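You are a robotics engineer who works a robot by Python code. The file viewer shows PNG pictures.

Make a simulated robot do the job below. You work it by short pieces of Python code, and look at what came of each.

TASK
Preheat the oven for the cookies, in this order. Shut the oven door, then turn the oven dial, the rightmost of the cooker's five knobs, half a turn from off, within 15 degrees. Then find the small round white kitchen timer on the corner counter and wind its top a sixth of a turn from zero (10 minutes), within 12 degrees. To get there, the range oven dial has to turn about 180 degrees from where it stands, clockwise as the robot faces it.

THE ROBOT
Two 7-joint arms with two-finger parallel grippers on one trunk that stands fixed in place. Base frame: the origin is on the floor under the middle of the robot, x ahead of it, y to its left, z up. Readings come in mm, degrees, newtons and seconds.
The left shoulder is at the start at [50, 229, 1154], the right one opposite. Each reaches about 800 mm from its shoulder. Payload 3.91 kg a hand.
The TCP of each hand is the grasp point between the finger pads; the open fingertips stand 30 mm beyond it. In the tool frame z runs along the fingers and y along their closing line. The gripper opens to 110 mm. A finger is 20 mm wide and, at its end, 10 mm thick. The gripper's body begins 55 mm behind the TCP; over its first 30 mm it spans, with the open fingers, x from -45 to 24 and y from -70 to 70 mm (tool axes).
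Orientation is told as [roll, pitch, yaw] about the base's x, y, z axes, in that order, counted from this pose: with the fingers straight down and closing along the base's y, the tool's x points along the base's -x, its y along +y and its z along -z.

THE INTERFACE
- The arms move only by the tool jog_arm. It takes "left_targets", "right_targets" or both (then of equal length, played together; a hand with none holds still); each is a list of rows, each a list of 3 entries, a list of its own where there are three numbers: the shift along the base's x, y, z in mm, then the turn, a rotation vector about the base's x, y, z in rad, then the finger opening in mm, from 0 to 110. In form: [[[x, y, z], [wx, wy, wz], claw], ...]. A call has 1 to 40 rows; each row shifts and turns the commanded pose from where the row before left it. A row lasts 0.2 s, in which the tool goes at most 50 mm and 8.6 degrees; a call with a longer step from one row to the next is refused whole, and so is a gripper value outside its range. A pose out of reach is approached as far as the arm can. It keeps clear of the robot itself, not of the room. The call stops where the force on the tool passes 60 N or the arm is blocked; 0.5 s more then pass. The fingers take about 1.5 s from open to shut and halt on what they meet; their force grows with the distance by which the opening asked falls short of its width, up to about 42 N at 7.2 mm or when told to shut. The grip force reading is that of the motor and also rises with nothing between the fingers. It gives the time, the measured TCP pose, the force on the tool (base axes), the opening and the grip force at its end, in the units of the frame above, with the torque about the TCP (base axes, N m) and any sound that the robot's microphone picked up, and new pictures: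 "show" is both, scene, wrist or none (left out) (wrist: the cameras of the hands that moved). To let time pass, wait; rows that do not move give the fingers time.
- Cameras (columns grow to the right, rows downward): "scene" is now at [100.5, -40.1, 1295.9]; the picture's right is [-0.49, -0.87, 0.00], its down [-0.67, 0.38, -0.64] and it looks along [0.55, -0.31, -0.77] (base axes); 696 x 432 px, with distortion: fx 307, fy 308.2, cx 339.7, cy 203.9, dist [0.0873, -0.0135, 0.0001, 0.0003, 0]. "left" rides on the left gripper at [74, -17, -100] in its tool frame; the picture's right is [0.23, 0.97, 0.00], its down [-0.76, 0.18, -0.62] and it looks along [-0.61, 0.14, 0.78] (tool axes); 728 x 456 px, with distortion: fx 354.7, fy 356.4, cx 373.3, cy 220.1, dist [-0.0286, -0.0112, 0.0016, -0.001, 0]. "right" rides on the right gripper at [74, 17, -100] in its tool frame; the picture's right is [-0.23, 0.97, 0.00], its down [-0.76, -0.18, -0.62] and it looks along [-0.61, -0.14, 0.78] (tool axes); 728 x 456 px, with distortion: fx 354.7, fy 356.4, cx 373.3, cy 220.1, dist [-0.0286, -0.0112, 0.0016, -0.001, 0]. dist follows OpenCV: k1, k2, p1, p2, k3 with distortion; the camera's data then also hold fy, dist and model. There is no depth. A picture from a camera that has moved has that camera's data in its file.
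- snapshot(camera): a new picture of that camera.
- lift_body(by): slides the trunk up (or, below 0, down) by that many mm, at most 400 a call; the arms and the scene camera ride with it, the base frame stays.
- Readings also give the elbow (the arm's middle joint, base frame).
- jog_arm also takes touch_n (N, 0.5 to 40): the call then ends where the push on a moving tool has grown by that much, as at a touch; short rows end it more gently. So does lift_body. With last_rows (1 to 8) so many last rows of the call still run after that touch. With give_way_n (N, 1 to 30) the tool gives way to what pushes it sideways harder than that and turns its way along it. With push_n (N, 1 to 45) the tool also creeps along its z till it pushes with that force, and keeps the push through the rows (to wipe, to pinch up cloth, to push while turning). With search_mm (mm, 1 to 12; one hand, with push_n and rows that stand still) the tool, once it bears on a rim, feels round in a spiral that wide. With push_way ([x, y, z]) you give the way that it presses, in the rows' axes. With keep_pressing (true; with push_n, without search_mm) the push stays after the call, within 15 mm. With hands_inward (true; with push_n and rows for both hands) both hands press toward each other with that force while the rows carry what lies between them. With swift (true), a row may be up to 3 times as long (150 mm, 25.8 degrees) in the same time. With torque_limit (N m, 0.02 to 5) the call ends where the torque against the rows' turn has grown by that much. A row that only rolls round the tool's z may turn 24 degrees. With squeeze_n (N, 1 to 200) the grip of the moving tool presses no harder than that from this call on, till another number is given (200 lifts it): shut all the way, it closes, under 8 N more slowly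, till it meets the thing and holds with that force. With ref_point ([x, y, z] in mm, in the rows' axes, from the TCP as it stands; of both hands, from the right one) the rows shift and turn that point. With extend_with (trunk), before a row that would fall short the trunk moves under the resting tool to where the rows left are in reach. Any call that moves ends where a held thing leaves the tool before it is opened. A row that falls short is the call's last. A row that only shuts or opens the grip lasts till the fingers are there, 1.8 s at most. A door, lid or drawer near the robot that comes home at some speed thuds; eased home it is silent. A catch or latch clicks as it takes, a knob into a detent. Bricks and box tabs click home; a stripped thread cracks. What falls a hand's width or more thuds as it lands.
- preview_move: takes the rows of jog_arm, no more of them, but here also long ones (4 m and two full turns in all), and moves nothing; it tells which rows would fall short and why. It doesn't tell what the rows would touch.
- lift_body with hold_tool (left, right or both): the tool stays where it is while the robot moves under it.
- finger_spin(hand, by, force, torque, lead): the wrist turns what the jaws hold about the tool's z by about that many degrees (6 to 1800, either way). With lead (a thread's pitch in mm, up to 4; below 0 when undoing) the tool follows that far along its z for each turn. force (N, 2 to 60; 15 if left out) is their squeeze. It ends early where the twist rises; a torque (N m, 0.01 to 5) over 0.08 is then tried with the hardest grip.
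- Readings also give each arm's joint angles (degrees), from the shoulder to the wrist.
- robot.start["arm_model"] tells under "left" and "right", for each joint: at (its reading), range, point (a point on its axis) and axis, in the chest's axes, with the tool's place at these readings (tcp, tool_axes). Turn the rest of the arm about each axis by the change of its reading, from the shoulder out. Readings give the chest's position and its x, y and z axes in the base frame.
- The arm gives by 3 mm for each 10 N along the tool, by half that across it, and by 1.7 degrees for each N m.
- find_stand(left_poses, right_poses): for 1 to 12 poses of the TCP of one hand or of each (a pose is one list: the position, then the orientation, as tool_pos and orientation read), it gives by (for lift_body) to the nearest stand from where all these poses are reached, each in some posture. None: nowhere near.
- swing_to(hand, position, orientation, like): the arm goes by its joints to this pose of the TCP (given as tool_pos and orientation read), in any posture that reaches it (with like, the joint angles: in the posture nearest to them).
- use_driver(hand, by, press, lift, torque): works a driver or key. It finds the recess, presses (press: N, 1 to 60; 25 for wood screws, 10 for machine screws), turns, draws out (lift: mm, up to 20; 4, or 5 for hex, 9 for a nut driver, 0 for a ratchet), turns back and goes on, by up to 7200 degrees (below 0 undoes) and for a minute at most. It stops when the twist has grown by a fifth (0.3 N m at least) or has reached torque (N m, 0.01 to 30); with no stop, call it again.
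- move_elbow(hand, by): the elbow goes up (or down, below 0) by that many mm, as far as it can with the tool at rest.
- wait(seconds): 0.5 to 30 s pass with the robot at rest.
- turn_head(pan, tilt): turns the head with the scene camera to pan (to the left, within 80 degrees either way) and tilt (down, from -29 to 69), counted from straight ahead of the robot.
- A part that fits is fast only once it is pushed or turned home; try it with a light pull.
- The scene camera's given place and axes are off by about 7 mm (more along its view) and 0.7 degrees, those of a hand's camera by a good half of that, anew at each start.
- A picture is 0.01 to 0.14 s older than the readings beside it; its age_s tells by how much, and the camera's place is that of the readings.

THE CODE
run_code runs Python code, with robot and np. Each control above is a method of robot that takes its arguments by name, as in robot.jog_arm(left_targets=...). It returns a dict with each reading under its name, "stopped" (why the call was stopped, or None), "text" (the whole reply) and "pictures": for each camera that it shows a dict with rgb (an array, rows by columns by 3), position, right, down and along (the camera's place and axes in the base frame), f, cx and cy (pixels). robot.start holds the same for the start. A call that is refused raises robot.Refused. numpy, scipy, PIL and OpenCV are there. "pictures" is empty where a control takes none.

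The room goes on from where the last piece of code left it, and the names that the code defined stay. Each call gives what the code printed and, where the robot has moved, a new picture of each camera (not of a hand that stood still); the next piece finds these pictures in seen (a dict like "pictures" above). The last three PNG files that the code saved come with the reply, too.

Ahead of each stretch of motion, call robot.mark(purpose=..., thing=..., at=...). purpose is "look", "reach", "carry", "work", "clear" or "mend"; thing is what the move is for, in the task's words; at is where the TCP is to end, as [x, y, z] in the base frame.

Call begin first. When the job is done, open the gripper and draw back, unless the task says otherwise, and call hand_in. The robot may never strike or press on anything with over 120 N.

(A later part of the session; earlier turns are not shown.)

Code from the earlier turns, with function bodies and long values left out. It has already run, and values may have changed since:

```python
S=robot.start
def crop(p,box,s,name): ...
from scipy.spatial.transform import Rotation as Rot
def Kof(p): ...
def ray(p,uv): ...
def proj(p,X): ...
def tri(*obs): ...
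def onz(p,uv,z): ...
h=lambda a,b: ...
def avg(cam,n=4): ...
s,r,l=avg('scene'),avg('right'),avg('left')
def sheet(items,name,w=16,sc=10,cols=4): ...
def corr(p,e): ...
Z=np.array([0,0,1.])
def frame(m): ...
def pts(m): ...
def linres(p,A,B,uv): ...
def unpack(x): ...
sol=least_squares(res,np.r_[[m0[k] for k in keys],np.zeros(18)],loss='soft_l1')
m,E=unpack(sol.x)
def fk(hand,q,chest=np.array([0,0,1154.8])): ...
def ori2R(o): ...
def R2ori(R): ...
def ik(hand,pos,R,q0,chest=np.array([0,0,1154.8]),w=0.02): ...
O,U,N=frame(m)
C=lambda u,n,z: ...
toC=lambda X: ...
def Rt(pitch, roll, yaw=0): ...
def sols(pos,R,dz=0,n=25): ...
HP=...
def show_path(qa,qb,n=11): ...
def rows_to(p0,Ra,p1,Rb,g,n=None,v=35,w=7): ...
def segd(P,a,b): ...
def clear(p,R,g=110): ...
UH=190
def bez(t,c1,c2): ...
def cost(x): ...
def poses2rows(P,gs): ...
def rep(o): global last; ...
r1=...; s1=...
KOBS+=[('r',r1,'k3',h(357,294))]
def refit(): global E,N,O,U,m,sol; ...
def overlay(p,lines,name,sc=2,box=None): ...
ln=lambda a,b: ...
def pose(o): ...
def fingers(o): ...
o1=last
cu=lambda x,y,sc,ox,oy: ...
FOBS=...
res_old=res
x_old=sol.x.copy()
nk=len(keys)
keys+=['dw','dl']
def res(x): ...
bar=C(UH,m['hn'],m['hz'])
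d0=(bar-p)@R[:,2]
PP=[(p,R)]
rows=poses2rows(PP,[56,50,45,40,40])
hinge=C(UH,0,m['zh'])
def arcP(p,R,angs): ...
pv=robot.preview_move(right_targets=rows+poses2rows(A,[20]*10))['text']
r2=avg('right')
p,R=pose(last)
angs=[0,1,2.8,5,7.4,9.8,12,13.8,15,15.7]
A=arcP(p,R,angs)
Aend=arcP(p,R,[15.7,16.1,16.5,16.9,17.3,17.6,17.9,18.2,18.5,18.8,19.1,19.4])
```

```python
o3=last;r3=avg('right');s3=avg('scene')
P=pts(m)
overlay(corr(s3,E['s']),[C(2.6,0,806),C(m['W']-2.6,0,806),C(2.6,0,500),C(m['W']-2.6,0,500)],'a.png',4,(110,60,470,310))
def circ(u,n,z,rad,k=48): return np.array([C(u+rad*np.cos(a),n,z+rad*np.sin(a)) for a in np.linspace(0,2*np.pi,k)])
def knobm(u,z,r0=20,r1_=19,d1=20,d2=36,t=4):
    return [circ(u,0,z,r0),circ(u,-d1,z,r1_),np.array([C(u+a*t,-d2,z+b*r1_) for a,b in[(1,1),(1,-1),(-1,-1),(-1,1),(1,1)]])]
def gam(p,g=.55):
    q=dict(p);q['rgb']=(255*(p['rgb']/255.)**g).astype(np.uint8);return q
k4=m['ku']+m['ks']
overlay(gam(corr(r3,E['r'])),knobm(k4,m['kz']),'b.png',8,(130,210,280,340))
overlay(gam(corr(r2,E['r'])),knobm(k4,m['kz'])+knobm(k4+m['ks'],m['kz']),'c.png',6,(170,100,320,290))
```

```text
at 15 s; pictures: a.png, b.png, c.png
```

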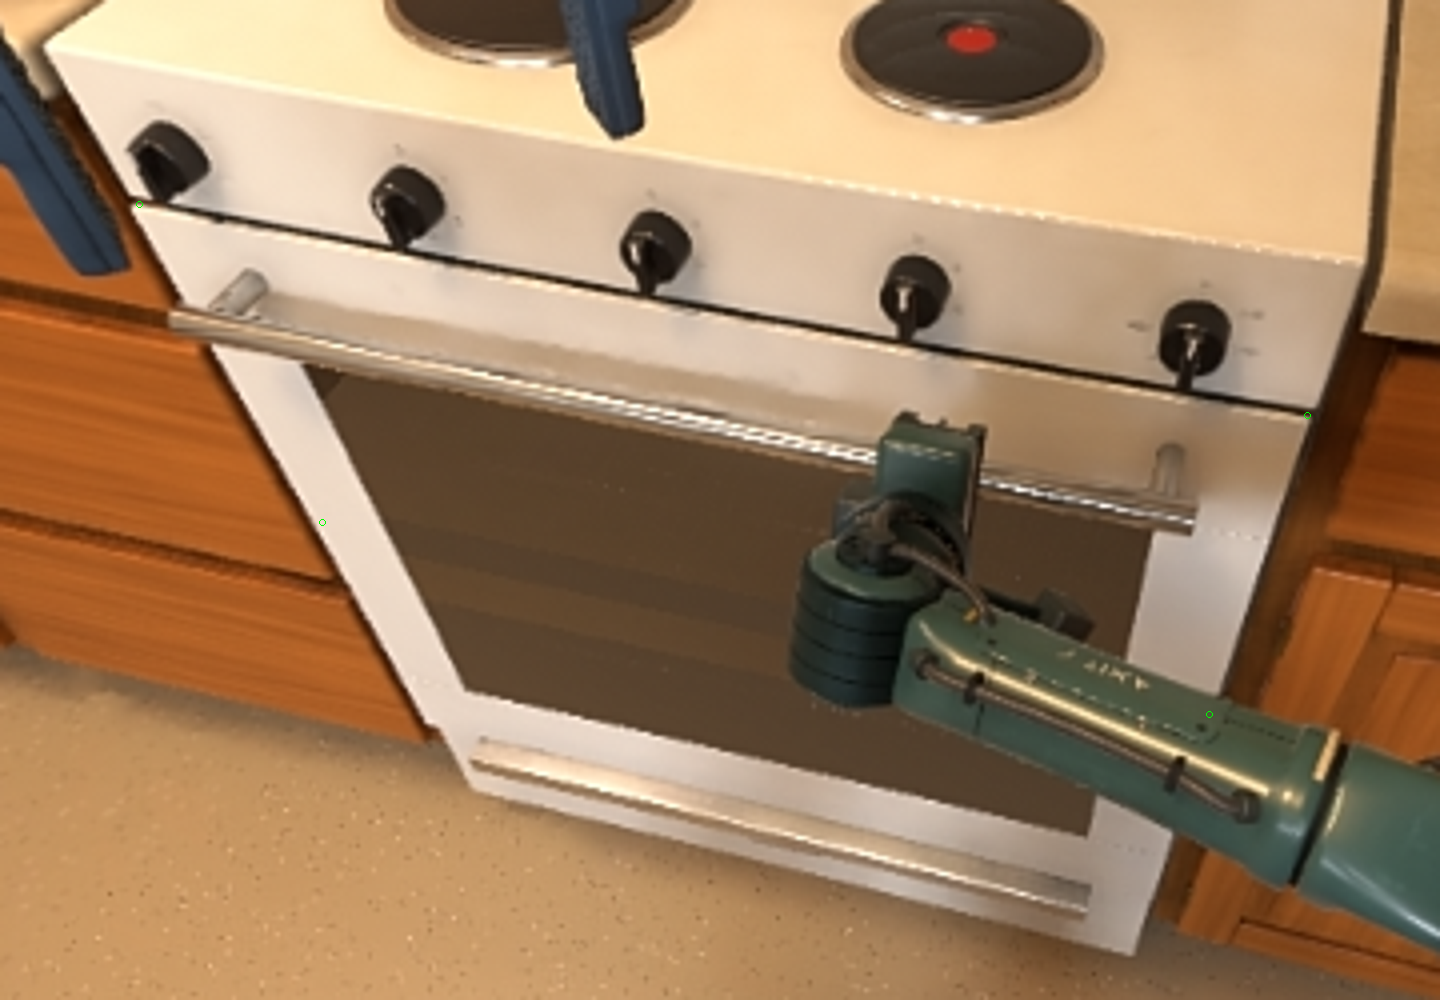

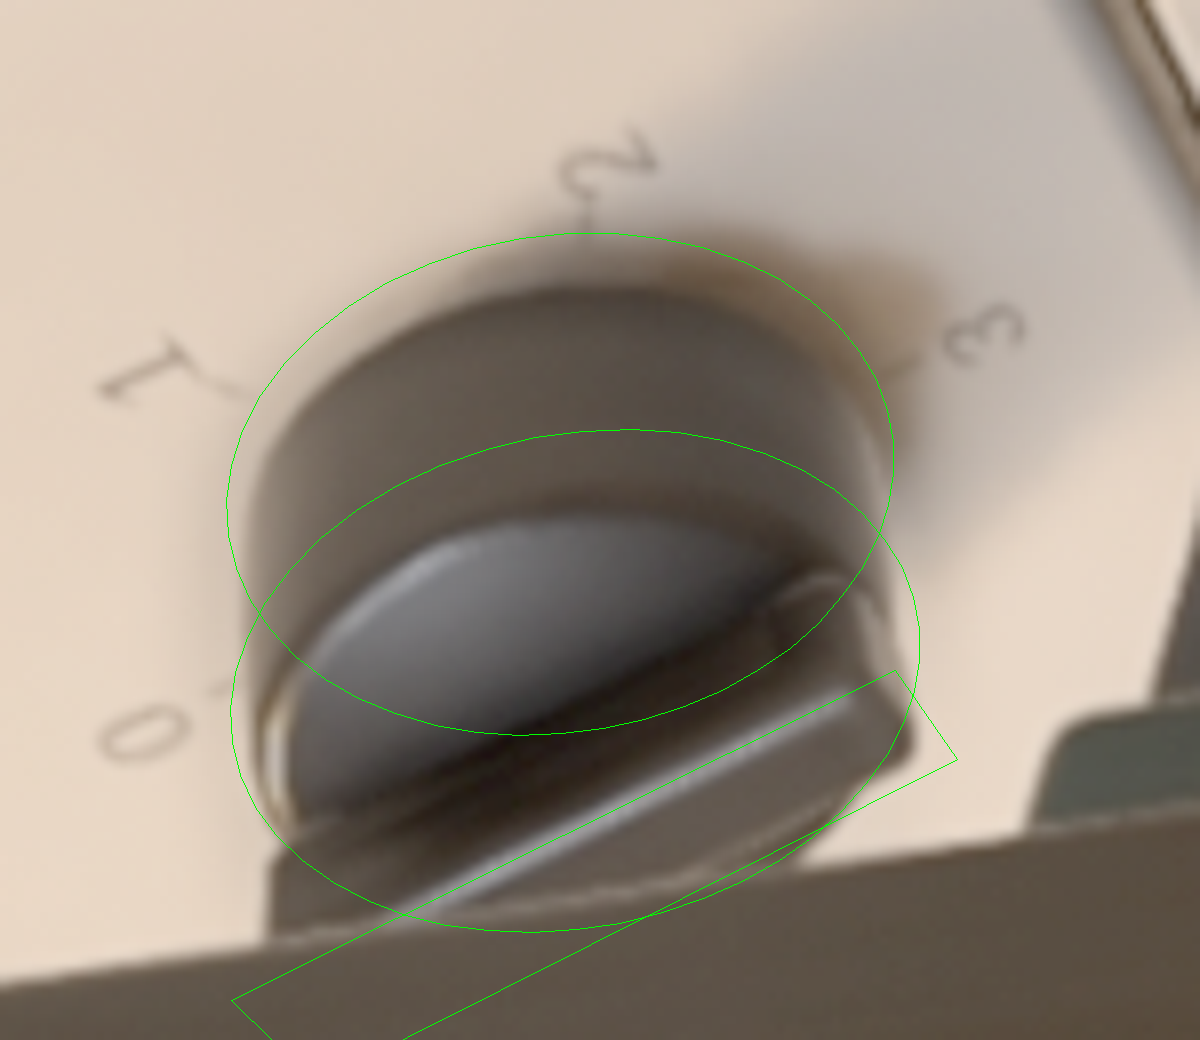

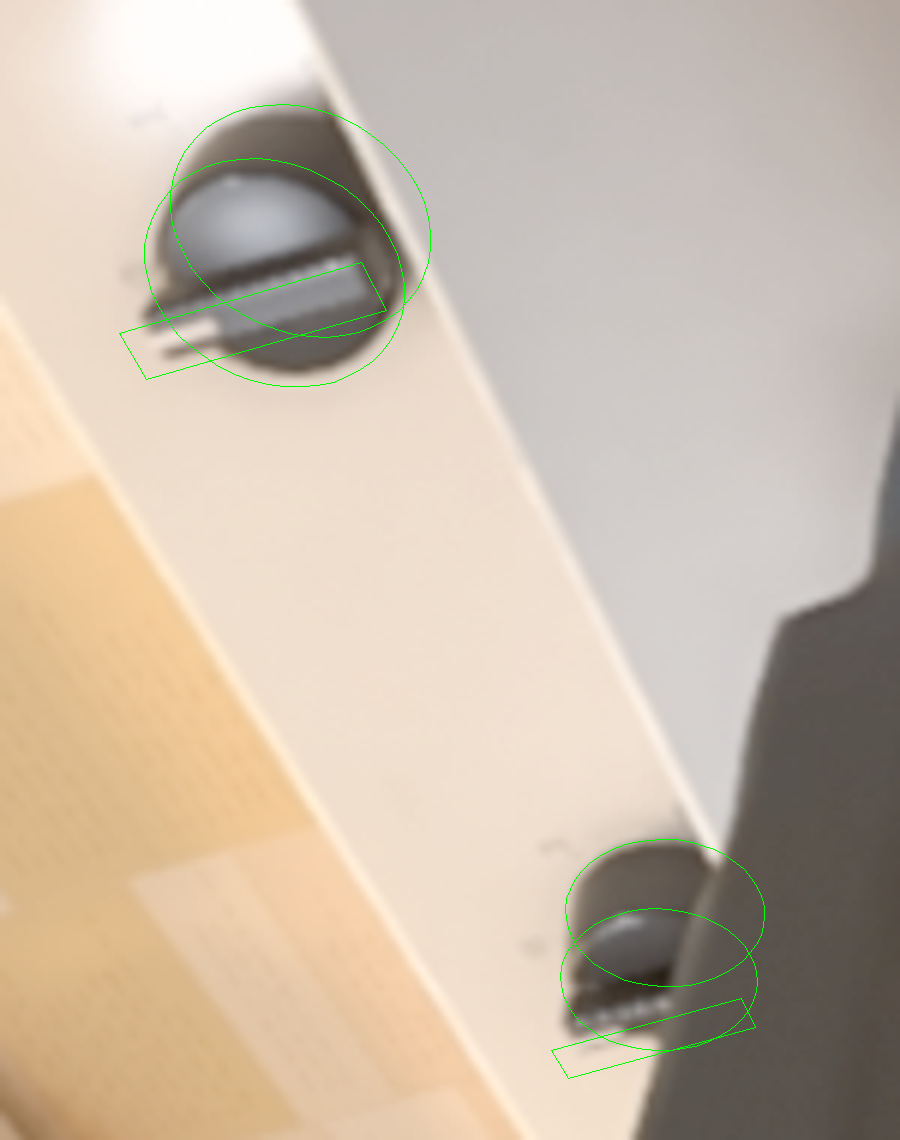

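```python
from scipy.spatial.transform import Slerp
def slerp(Ra,Rb,t): return Rot.from_rotvec(t*Rot.from_matrix(Rb@Ra.T).as_rotvec()).as_matrix()@Ra
def bz(t,a,b,c,d): return (1-t)**3*a+3*(1-t)**2*t*b+3*(1-t)*t*t*c+t**3*d
p,R=pose(last);Rk=Rt(0,0);pk=C(m['ku'],-95,m['kz'])
pb=p-40*R[:,2]
PP=[(p,R),(p-15*R[:,2],R),(pb,R)]
n=12
for i in range(1,n+1):
    t=i/n;PP.append((bz(t,pb,pb-45*R[:,2],pk-45*N,pk),slerp(R,Rk,t)))
rows=[[[0,0,0],[0,0,0],40]]+poses2rows(PP,[58]*len(PP))
extra=[[(58*N).tolist(),[0,0,0],58]]+[[[0,0,0],(N*np.radians(20)).tolist(),58]]*10
print(robot.preview_move(right_targets=rows+extra)['text'])
pv=robot.preview_move(right_targets=rows+extra)['text']
if pv.startswith('every'):
    robot.mark(purpose='reach',thing='oven dial',at=C(m['ku'],-37,m['kz']).round().tolist())
    rep(robot.jog_arm(right_targets=rows));print(toC(pose(last)[0]))
    o4=last;r4=avg('right')
    overlay(gam(corr(r4,E['r']),.7),knobm(m['ku'],m['kz'],18.5,17.5,22,33,3.5)+[ln(P['topR'],P['topL']),ln(P['panelBR'],P['panelBL']),ln(P['topR'],P['panelBR'])],'a.png',2)
```

```text
every row is in reach
stopped: None
clock: 18.6
right_tool_pos: [428.6, -385.4, 856.1]
right_orientation: [102.0, 89.7, -123.2]
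right_contact_force: [-1.3, -0.5, 1.0]
right_ft_torque: [0.0, -0.01, -0.01]
right_gripper_width: 57.7
right_grip_force: 0.0
right_joint angles: [15.6, 52.8, -59.6, 109.1, -47.1, -97.2, -72.4]
right_elbow: [114.2, -463.6, 960.9]
right joints allow a turn about the tool's z of: [260.0, -110.0]
trunk travel left (down, up): [-374.0, 129.0]
chest position: [0.4, 0.0, 1153.9]
chest axes: [[1.0, 0.0, 0.0], [0.0, 1.0, 0.0], [0.0, 0.0, 1.0]]
head pan, tilt: [-29.4, 50.5]
[ 70.78  -96.809 856.1  ]
at 19 s; pictures: scene, right, a.png
```

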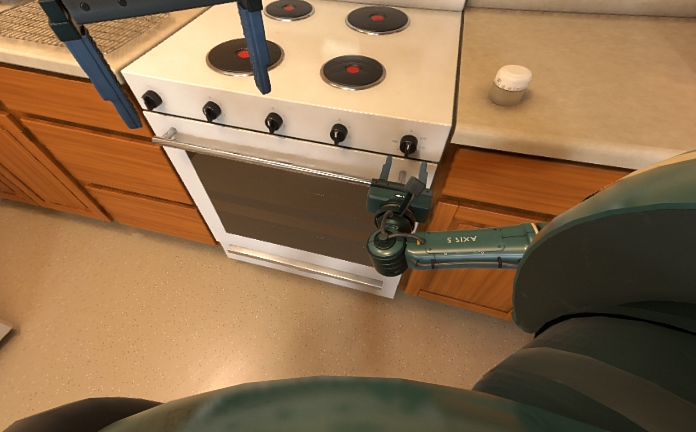

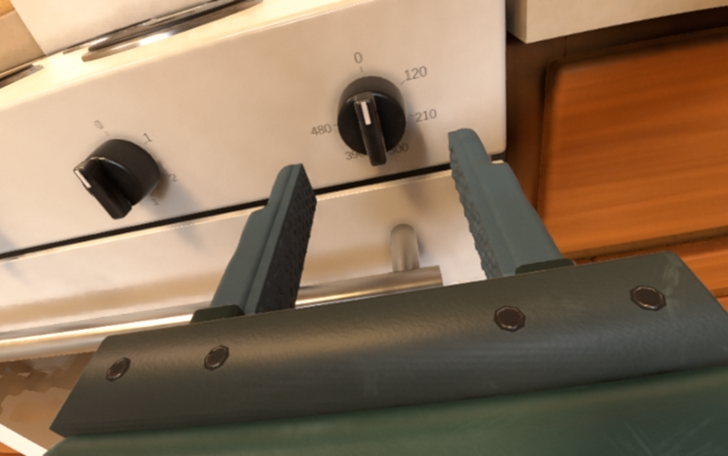

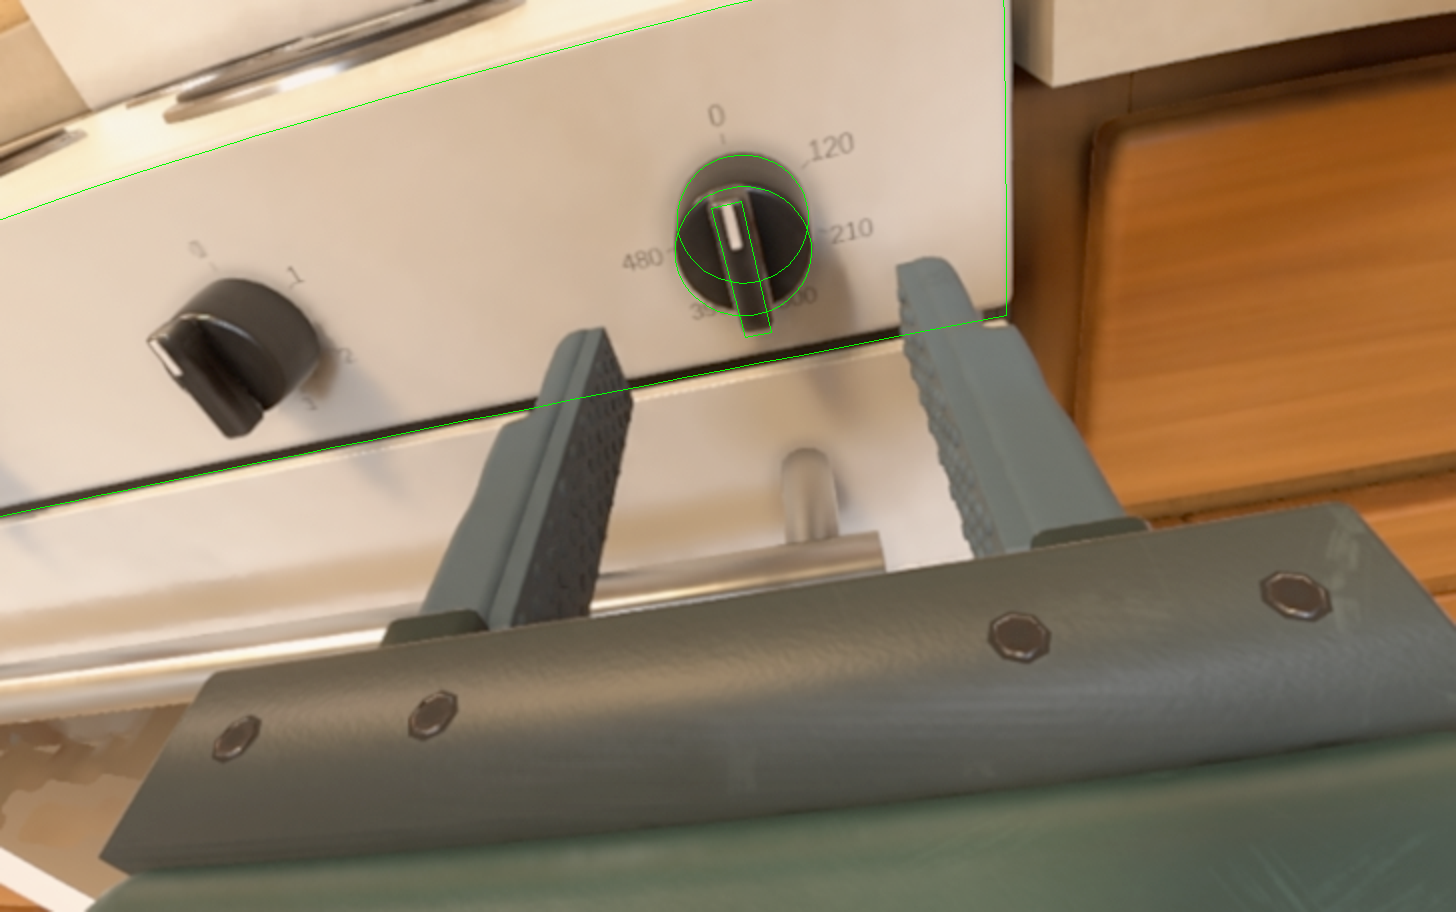

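```python
pg=C(72.6,-37.5,857.7);p,R=pose(last)
PP=[(p+(pg-p)*t,slerp(R,Rk,t)) for t in (0,.25,.6,.87,1)]
rep(robot.jog_arm(right_targets=poses2rows(PP,[50]*4)))
p,R=pose(last);print(toC(p),np.degrees(Rot.from_matrix(R@Rk.T).as_rotvec()))
o5=last;r5=avg('right')
overlay(gam(corr(r5,E['r']),.7),knobm(72.6,857.7,18.5,17.5,22,33,3.5),'a.png',5,(250,90,520,290))
if np.linalg.norm(p-pg)<3:
    rep(robot.jog_arm(right_targets=[[(pg-p).tolist(),[0,0,0],44],[[0,0,0],[0,0,0],0]],squeeze_n=30));print(toC(pose(last)[0]))
```

```text
stopped: None
clock: 19.8
right_tool_pos: [472.0, -429.9, 857.9]
right_orientation: [-66.3, 89.8, 68.5]
right_contact_force: [-0.5, 0.7, 0.2]
right_ft_torque: [0.0, 0.03, 0.01]
right_gripper_width: 50.2
right_grip_force: 0.0
right_joint angles: [19.3, 54.1, -56.6, 101.1, -42.9, -88.0, -69.8]
right_elbow: [123.1, -471.8, 975.7]
right joints allow a turn about the tool's z of: [270.0, -110.0]
trunk travel left (down, up): [-374.0, 129.0]
chest position: [0.4, 0.0, 1153.9]
chest axes: [[1.0, 0.0, 0.0], [0.0, 1.0, 0.0], [0.0, 0.0, 1.0]]
head pan, tilt: [-29.4, 50.5]
[ 69.932 -34.655 857.9  ] [ 0.186 -0.073 -0.265]
at 20 s; pictures: scene, right, a.png
```

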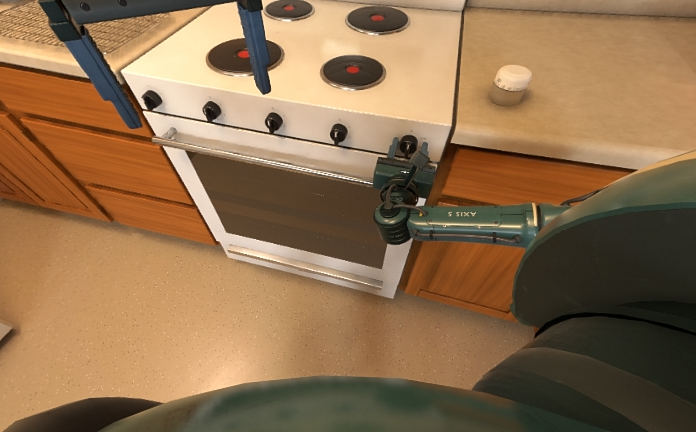

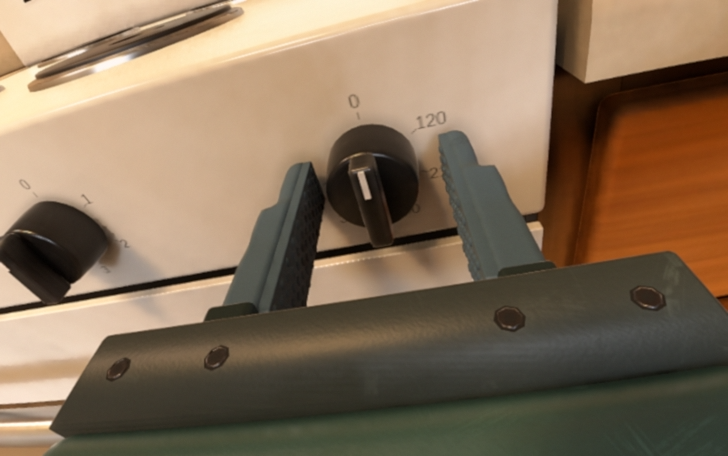

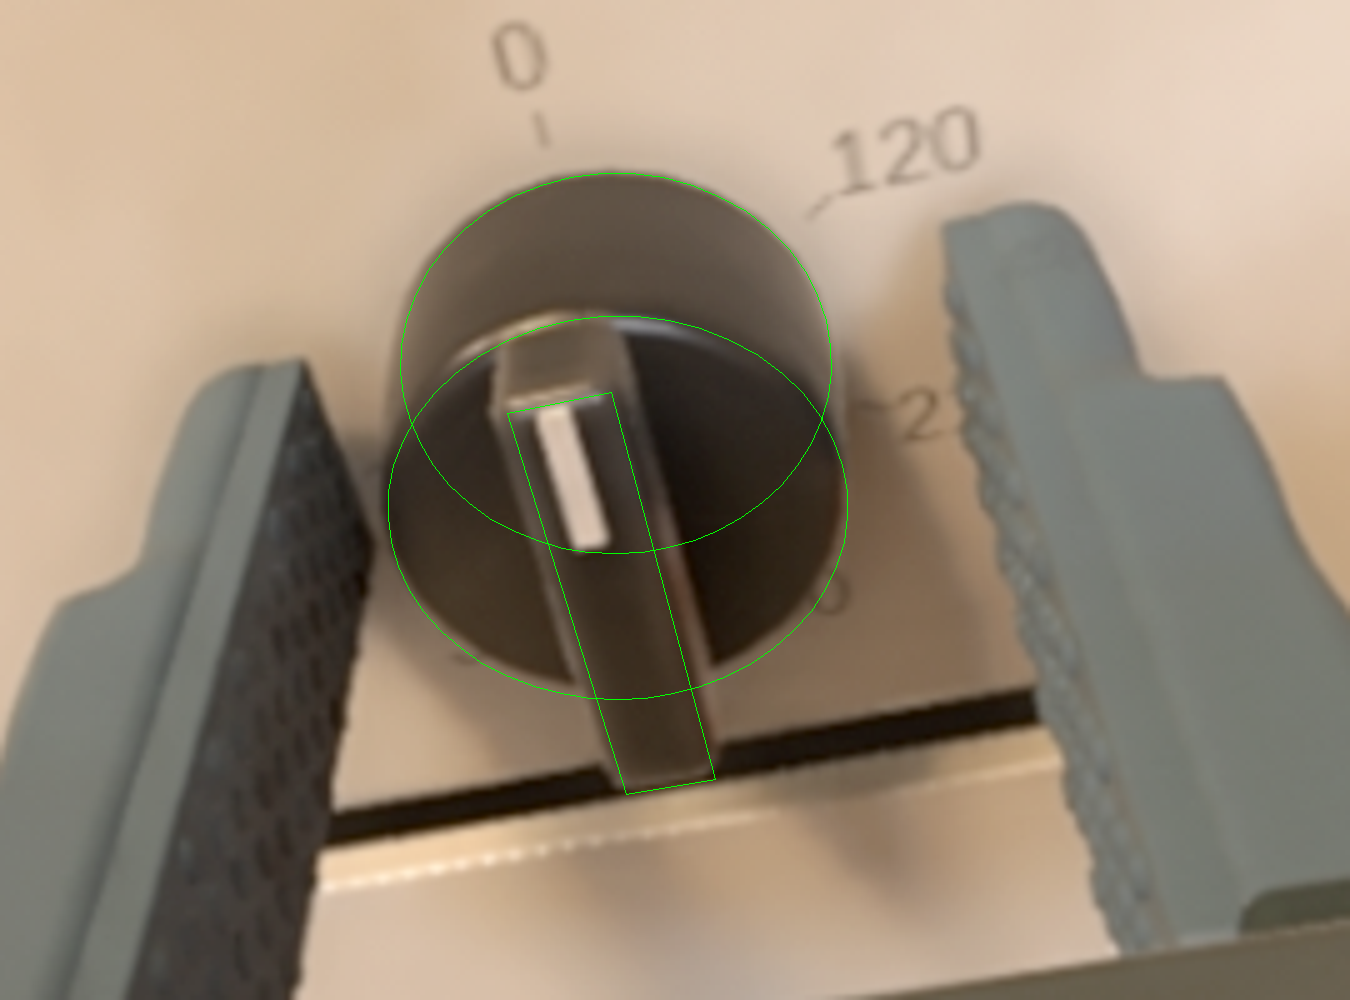

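```python
pg=C(72.8,-36.5,858.2);p,R=pose(last)
rep(robot.jog_arm(right_targets=[[(pg-p).tolist(),[0,0,0],44],[[0,0,0],[0,0,0],0]],squeeze_n=30));print(toC(pose(last)[0]))
o6=last;r6=avg('right')
overlay(gam(corr(r6,E['r']),.7),knobm(72.8,858.2,18.5,17.5,22,33,3.5),'a.png',5,(250,90,520,290))
print(robot.preview_move(right_targets=[[[0,0,0],(N*np.radians(15)).tolist(),0]]*13)['text'])
```

```text
stopped: None
clock: 21.1
right_tool_pos: [472.7, -423.8, 857.4]
right_orientation: [-45.2, 90.1, 89.9]
right_contact_force: [-3.1, -3.7, 0.2]
right_ft_torque: [0.05, 0.0, 0.12]
right_gripper_width: 36.6
right_grip_force: 24.9
right_joint angles: [19.3, 53.8, -56.8, 101.4, -43.2, -88.2, -70.3]
right_elbow: [126.5, -467.9, 971.3]
right joints allow a turn about the tool's z of: [270.0, -110.0]
trunk travel left (down, up): [-374.0, 129.0]
chest position: [0.1, -0.3, 1153.9]
chest axes: [[1.0, 0.0, 0.0003], [0.0, 1.0, 0.0003], [-0.0003, -0.0003, 1.0]]
head pan, tilt: [-29.4, 50.5]
[ 74.745 -38.468 857.4  ]
every row is in reach
at 21 s; pictures: scene, right, a.png
```

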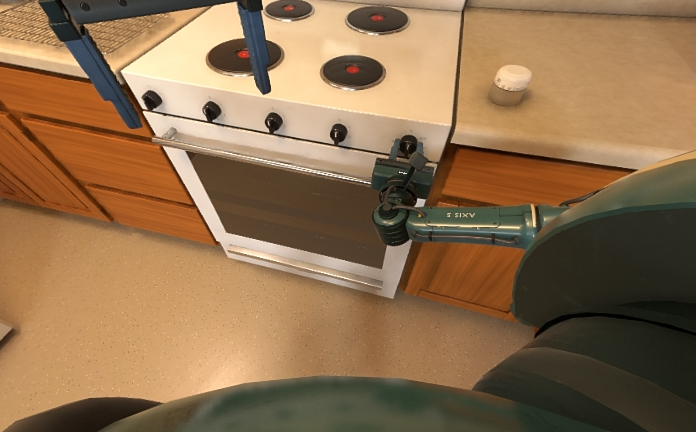

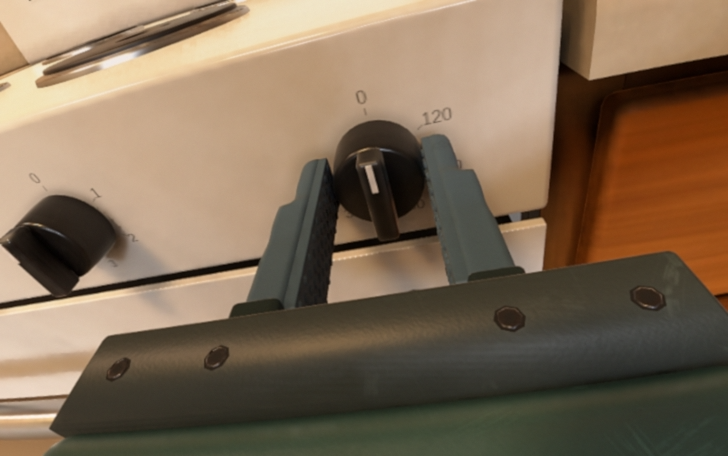

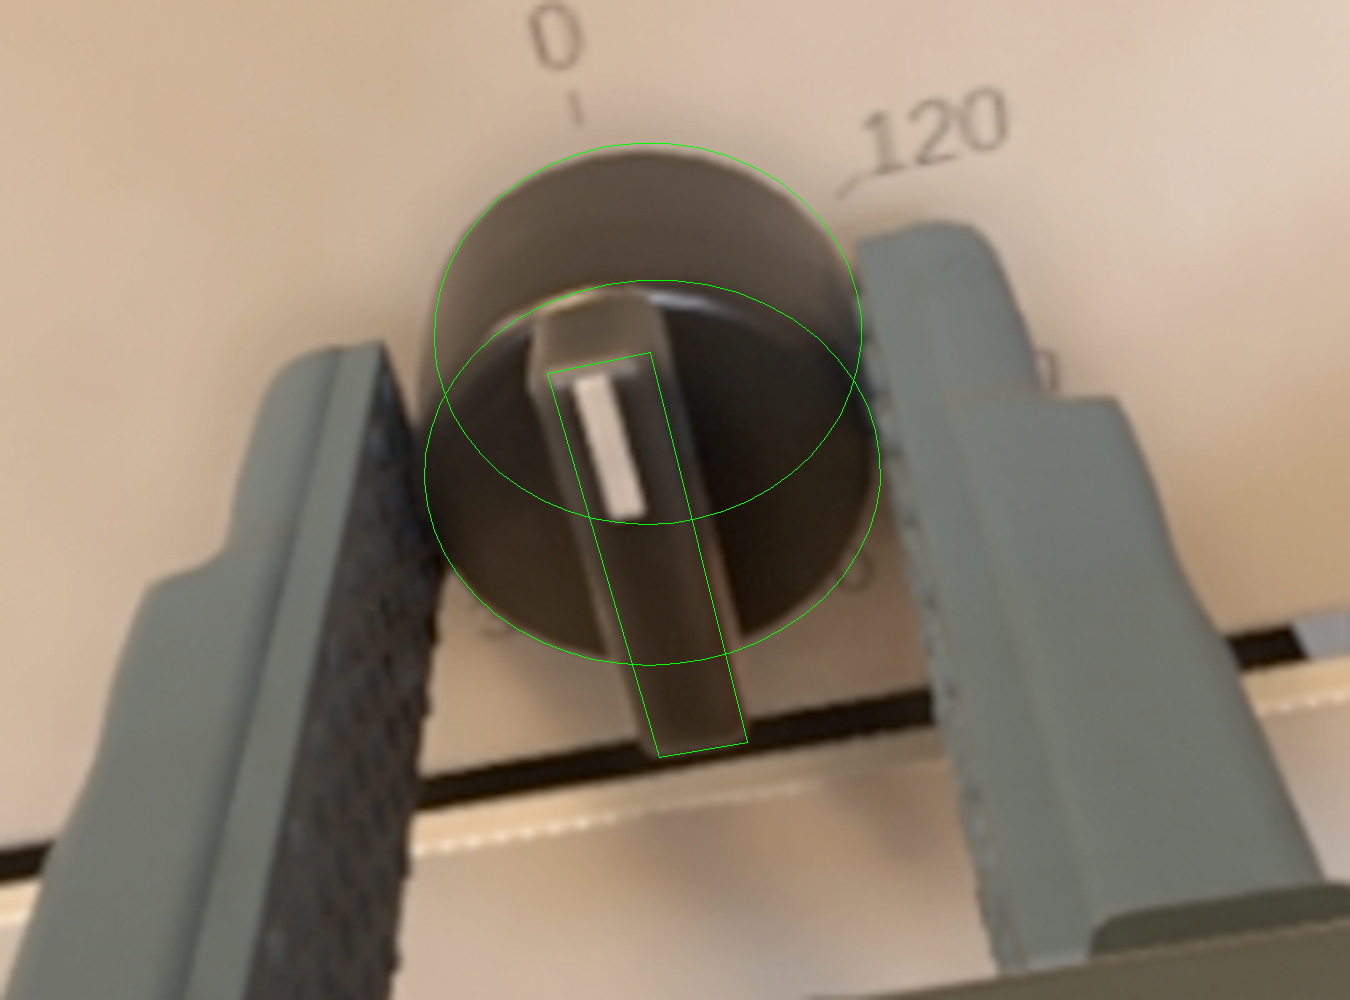

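```python
p,R=pose(last)
robot.mark(purpose='work',thing='oven dial',at=p.round().tolist())
steps=[4,8]+[12]*13+[8,4];print(sum(steps))
rows=[[[0,0,0],(N*np.radians(a)).tolist(),0] for a in steps]
rows[0][0]=(-0.7*U).tolist()
rep(robot.jog_arm(right_targets=rows,torque_limit=0.7))
p2,R2=pose(last);print(toC(p2),np.degrees(Rot.from_matrix(R.T@R2).as_rotvec()))
o7=last;r7=avg('right')
overlay(gam(corr(r7,E['r']),.7),knobm(72.8,858.2,18.5,17.5,22,33,3.5),'a.png',5,(250,90,520,290))
```

```text
180
stopped: None
clock: 24.8
right_tool_pos: [471.6, -424.1, 856.2]
right_orientation: [-45.5, -89.5, 0.4]
right_contact_force: [-2.7, -3.1, 0.0]
right_ft_torque: [0.14, 0.13, 0.08]
right_gripper_width: 36.6
right_grip_force: 24.7
right_joint angles: [-0.4, 37.3, -24.3, 101.2, -58.0, -71.3, 95.4]
right_elbow: [67.8, -409.8, 904.8]
right joints allow a turn about the tool's z of: [90.0, -290.0]
trunk travel left (down, up): [-374.0, 129.0]
chest position: [-0.5, -0.1, 1154.8]
chest axes: [[1.0, 0.0, -0.0001], [0.0, 1.0, 0.0007], [0.0001, -0.0007, 1.0]]
head pan, tilt: [-29.4, 50.5]
[ 73.755 -39.035 856.2  ] [ -0.661   0.313 179.713]
at 25 s; pictures: scene, right, a.png
```

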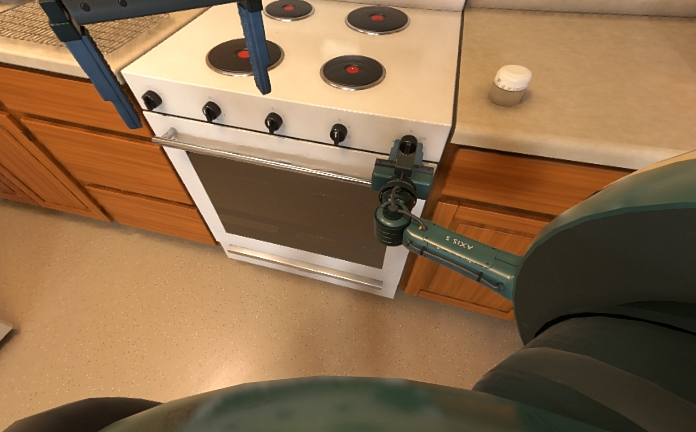

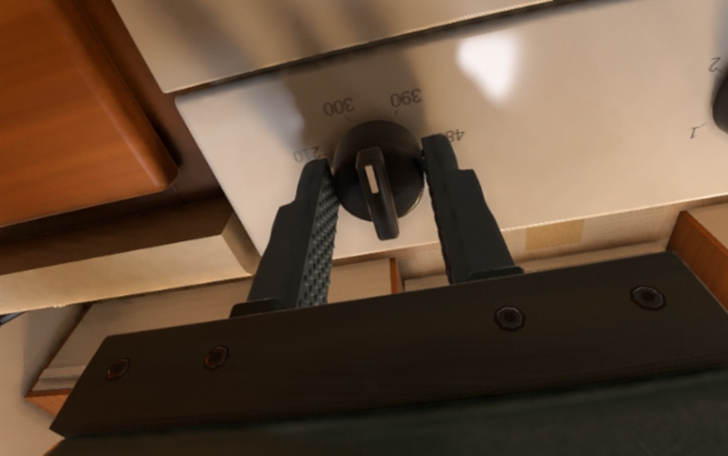

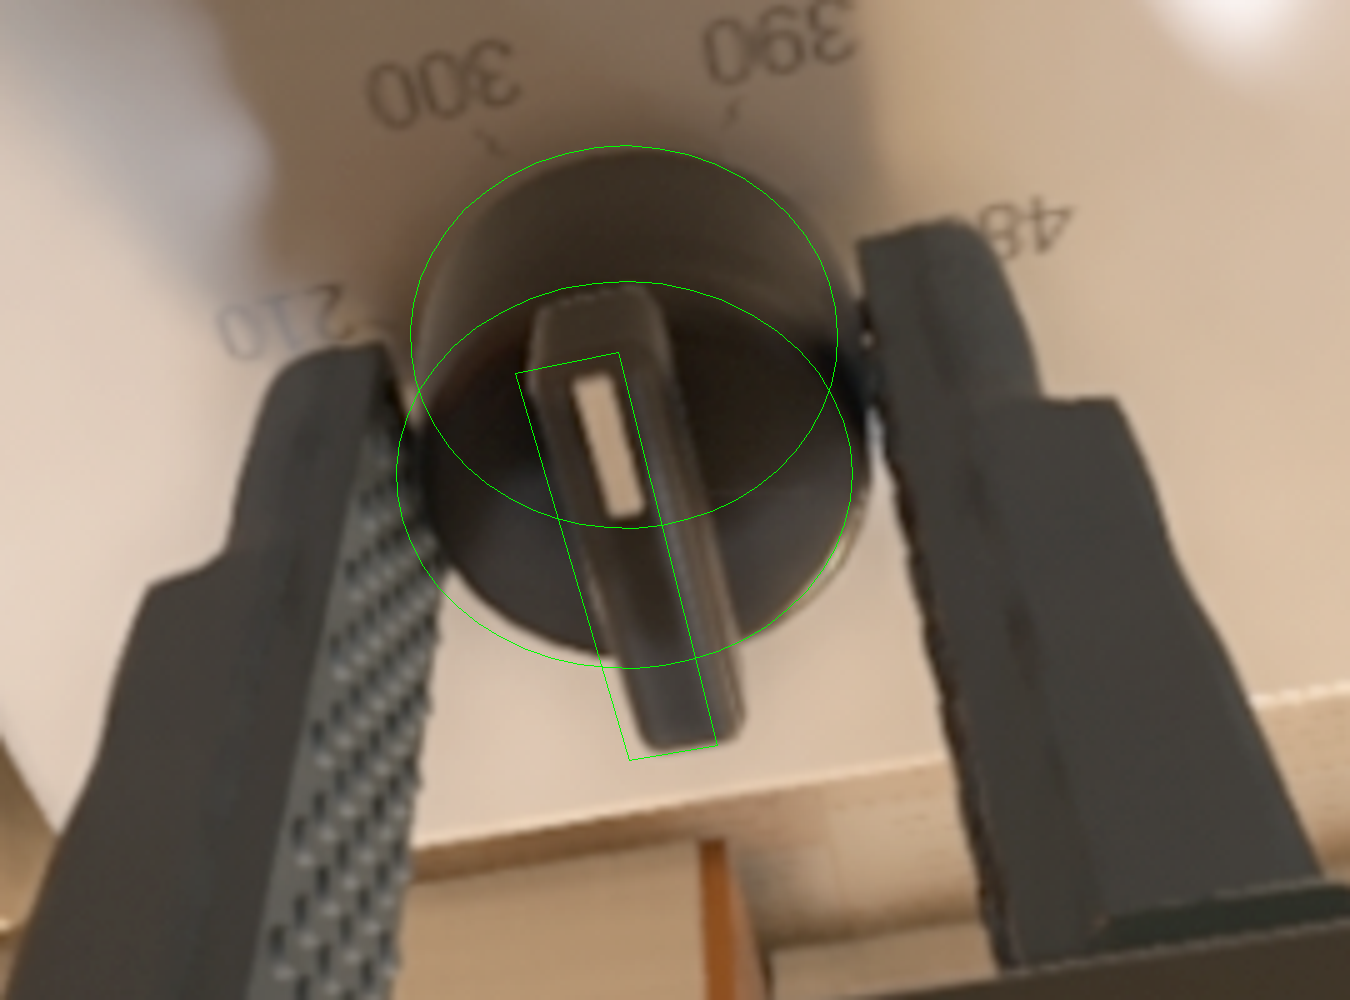

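```python
s7=avg('scene',12);sc=corr(s7,E['s']);rc=corr(r,E['r'])
def hc(c,z,rad,k=48): return np.array([[c[0]+rad*np.cos(a),c[1]+rad*np.sin(a),z] for a in np.linspace(0,2*np.pi,k)])
for zc in (900,910,920):
    f=onz(sc,(470+410/12,50+668/12),zc);d=f-sc['position'];d[2]=0;d/=np.linalg.norm(d);print(zc,f+28*d,toC(f+28*d))
zc=910;f=onz(sc,(470+410/12,50+668/12),zc);tc=f+28*d
tm=lambda tc,zc=910,rad=28,h1=35,h2=62,r2=17:[hc(tc,zc,rad),hc(tc,zc+h1,rad),hc(tc,zc+h2,r2)]
overlay(sc,tm(tc),'a.png',14,(475,52,545,116))
overlay(rc,tm(tc),'b.png',8,(140,180,260,290))
crop(s7,(475,52,545,116),14,'c.png')
```

```text
900 [ 462.679 -680.865  900.   ] [-114.312  136.004  900.   ]
910 [ 453.91  -665.358  910.   ] [-109.528  118.844  910.   ]
920 [ 445.142 -649.851  920.   ] [-104.743  101.684  920.   ]
at 25 s; pictures: a.png, b.png, c.png
```

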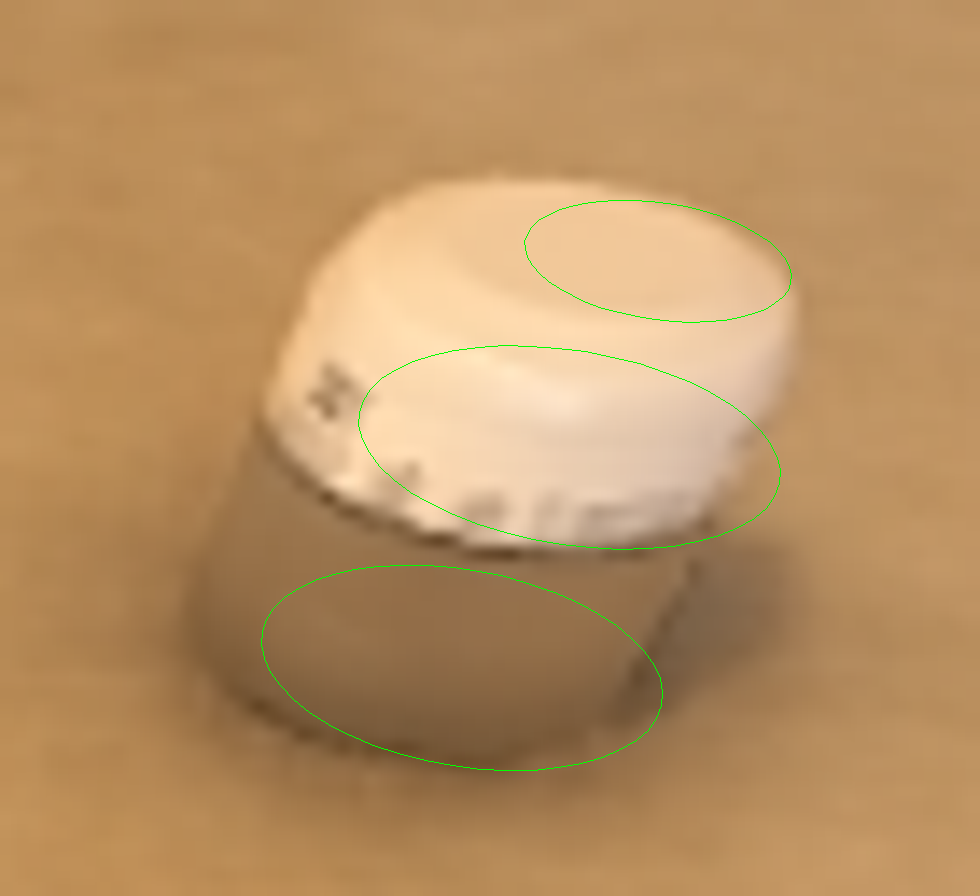

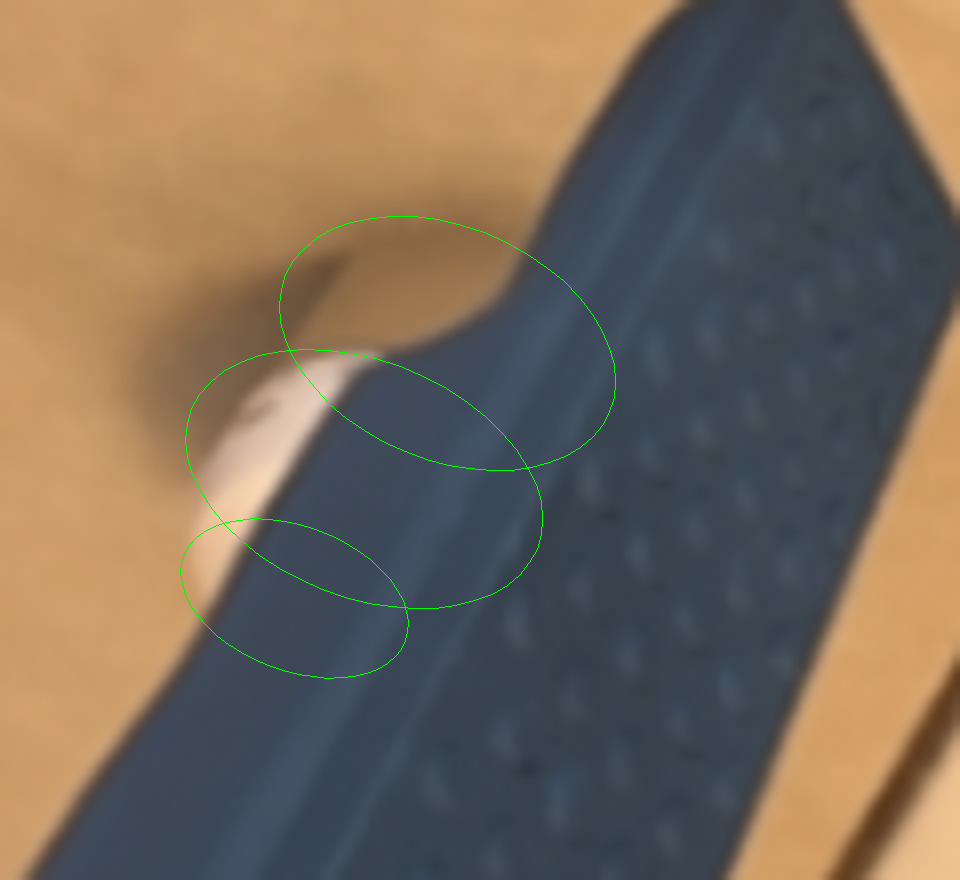

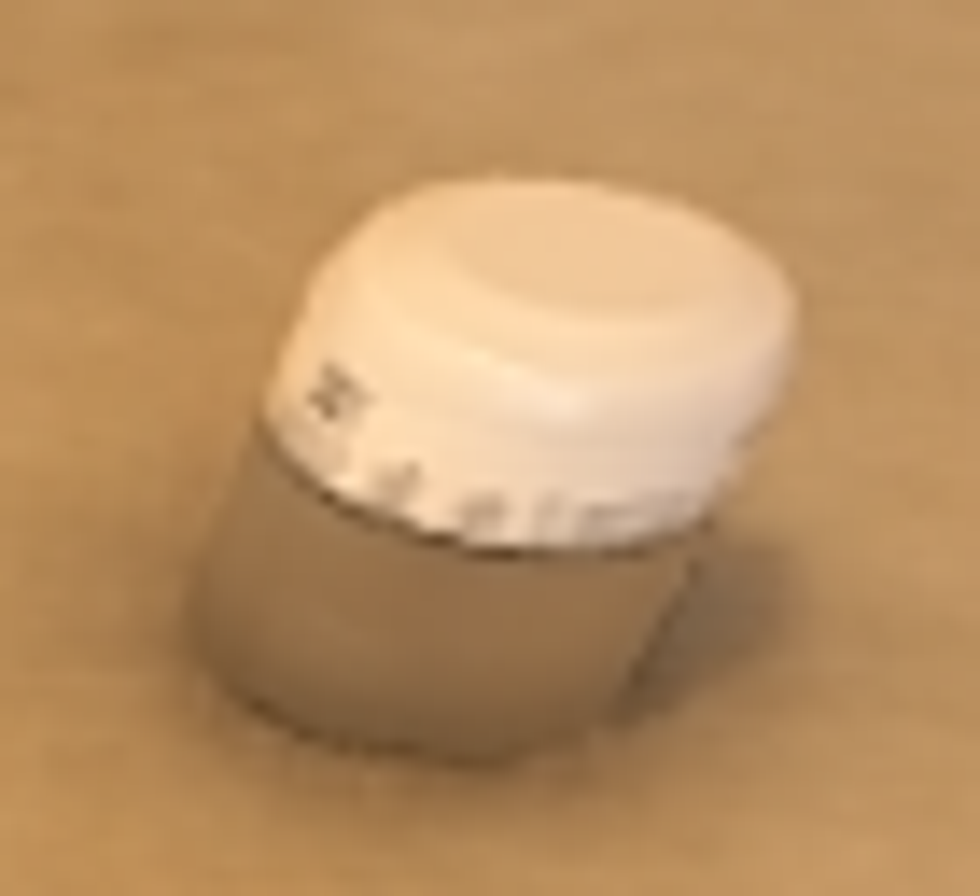

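```python
from scipy.interpolate import CubicSpline, PchipInterpolator
tc=np.array([463,-664,910.]);print(toC(tc))
def Rtimer(az,tilt):
    # tool x at azimuth az, fingers down, tips leaning by tilt toward tool x
    a=np.radians(az);x=np.array([np.cos(a),np.sin(a),0]);z=-Z;y=np.cross(z,x)
    return np.stack([x,y,z],1)@Rot.from_euler('y',tilt,degrees=True).as_matrix()
p,R=pose(last);c0=toC(p)
KF=np.array([[c0[0],-80,c0[2]+1,0,180,0],[45,-98,925,10,158,-6],[-15,-60,990,25,128,-12],[-62,5,1025,42,98,-14]],float)
cs=CubicSpline([0,1,2,3],KF,bc_type='natural')
PP=[(p,R),(p-15*N,R)]+[(C(*k[:3]),Rt(*k[3:])) for k in cs(np.linspace(0,3,14))]
rowsA=[[[0,0,0],[0,0,0],54]]+poses2rows(PP,[58,58,58,58]+[88]*20)
Rh=Rtimer(290,10);ph_=tc+[0,0,100]-30*Rh[:,2];pgr=tc+[0,0,42]-30*Rh[:,2]
PB=[(PP[-1][0]+(ph_-PP[-1][0])*t+Z*12*np.sin(np.pi*t),slerp(PP[-1][1],Rh,t)) for t in np.linspace(0,1,14)]+[(pgr,Rh)]+[(tc+[0,0,42]-30*Rtimer(a,10)[:,2],Rtimer(a,10)) for a in (270,250,225)]
q=np.array(last['right_joint angles'])
for pp,RR in PP+PB[1:]:
    q,e=ik('right',pp,RR,q);H=pp+HP@RR.T
    print(toC(pp).round(),q.round(),round(e,1),np.round(clear(pp,RR,88))[[0,2]],'zmin',H[:,2].min().round())
print([(round(np.linalg.norm(a)),round(float(np.degrees(np.linalg.norm(b))),1)) for a,b,_ in rowsA])
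def campose(pp,RR,ref=r7,oref=o7):
    p0,R0_=pose(oref);T=RR@R0_.T;q=dict(ref);q['position']=pp+T@(ref['position']-p0)
    for k in('right','down','along'): q[k]=T@ref[k]
    return q
cp=campose(*PP[-1]);print(toC(cp['position']),proj(cp,[tc,tc+[0,0,62]]))
print(robot.preview_move(right_targets=rowsA+poses2rows(PB,[88]*20))['text'])
```

```text
[-102.146  124.32   910.   ]
[ 74. -39. 856.] [ -1.  37. -24. 101. -58. -71.  95.] 0.0 [  0. 300.] zmin 762.0
[ 74. -54. 856.] [ -2.  37. -25. 103. -59. -73.  95.] 0.0 [  0. 291.] zmin 762.0
[ 74. -80. 857.] [ -5.  36. -26. 107. -62. -76.  95.] 0.0 [  5. 275.] zmin 762.0
[ 69. -87. 873.] [ -5.  37. -25. 112. -58. -79.  86.] 0.0 [ 11. 264.] zmin 780.0
[ 64. -93. 888.] [ -5.  38. -24. 116. -54. -82.  78.] 0.0 [ 16. 254.] zmin 799.0
[ 57. -97. 904.] [ -5.  40. -23. 121. -49. -86.  69.] 0.0 [ 20. 246.] zmin 819.0
[ 48. -98. 920.] [ -5.  42. -22. 125. -44. -90.  61.] 0.0 [ 22. 235.] zmin 841.0
[ 37. -96. 936.] [ -4.  45. -20. 128. -38. -94.  53.] 0.0 [ 21. 222.] zmin 866.0
[ 24. -90. 952.] [ -3.  48. -16. 131. -30. -97.  45.] 0.0 [ 17. 215.] zmin 893.0
[  9. -80. 968.] [  -3.   52.  -12.  133.  -21. -100.   37.] 0.0 [ 15. 213.] zmin 918.0
[ -6. -69. 982.] [  -3.   57.   -6.  133.  -11. -101.   30.] 0.0 [ 19. 217.] zmin 926.0
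[-19. -55. 994.] [  -3.   61.   -1.  132.   -1. -102.   23.] 0.0 [ 26. 228.] zmin 933.0
[ -31.  -41. 1004.] [  -4.   64.    5.  130.    9. -101.   16.] 0.0 [ 33. 242.] zmin 939.0
[ -42.  -26. 1012.] [ -5.  67.  10. 127.  17. -99.   8.] 0.0 [ 38. 261.] zmin 945.0
[ -52.  -11. 1019.] [ -5.  70.  13. 123.  24. -98.  -1.] 0.0 [ 44. 277.] zmin 951.0
[ -62.    5. 1025.] [ -4.  72.  15. 118.  31. -96. -10.] 0.0 [ 50. 296.] zmin 957.0
[ -65.   14. 1029.] [ -5.  73.  19. 115.  36. -94. -19.] 0.0 [ 55. 310.] zmin 962.0
[ -68.   23. 1033.] [ -5.  74.  20. 112.  41. -92. -28.] 0.0 [ 59. 326.] zmin 967.0
[ -71.   31. 1036.] [ -5.  76.  21. 109.  46. -90. -37.] 0.0 [ 64. 341.] zmin 972.0
[ -74.   40. 1039.] [ -4.  78.  20. 105.  51. -88. -45.] 0.0 [ 68. 357.] zmin 977.0
[ -77.   49. 1042.] [ -3.  82.  18. 100.  57. -86. -53.] 0.0 [ 73. 373.] zmin 982.0
[ -80.   58. 1044.] [ -4.  88.  15.  96.  66. -81. -60.] 0.0 [ 77. 388.] zmin 987.0
[ -82.   67. 1045.] [-10.  95.  15.  91.  75. -76. -68.] 0.0 [ 81. 401.] zmin 991.0
[ -85.   76. 1045.] [-16. 100.  17.  85.  83. -73. -78.] 0.0 [ 84. 416.] zmin 995.0
[ -88.   84. 1045.] [-22. 104.  19.  79.  90. -72. -88.] 0.0 [ 87. 431.] zmin 999.0
[ -91.   93. 1044.] [-29. 108.  21.  73.  97. -72. -99.] 0.0 [ 89. 446.] zmin 1002.0
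[ -94.  102. 1043.] [ -35.  112.   24.   66.  102.  -73. -110.] 0.0 [ 91. 450.] zmin 1005.0
[ -97.  111. 1041.] [ -42.  115.   26.   59.  107.  -75. -121.] 0.0 [ 93. 454.] zmin 1008.0
[-100.  120. 1040.] [ -49.  119.   29.   50.  112.  -78. -132.] 0.0 [ 95. 458.] zmin 1010.0
[-100.  120.  982.] [ -56.  117.   29.   52.  113.  -71. -130.] 0.0 [ 37. 465.] zmin 952.0
[-98. 121. 982.] [ -59.  121.   28.   48.  116.  -73. -111.] 0.0 [ 37. 475.] zmin 952.0
[-97. 122. 982.] [-63. 124.  28.  42. 120. -76. -95.] 0.0 [ 37. 455.] zmin 952.0
[-97. 124. 982.] [-66. 135.   1.  33. 152. -77. -80.] 3.1 [ 37. 445.] zmin 952.0
[(0, 0.0), (15, 0.0), (26, 0.5), (18, 5.2), (17, 5.3), (17, 5.6), (18, 6.1), (20, 6.7), (22, 7.3), (23, 7.6), (23, 7.8), (22, 7.8), (21, 7.8), (20, 7.8), (20, 7.8), (20, 7.8)]
[-106.148 -101.261 1072.12 ] [[369.71   53.548]
 [303.277  97.023]]
every row is in reach
at 25 s; pictures: scene
```

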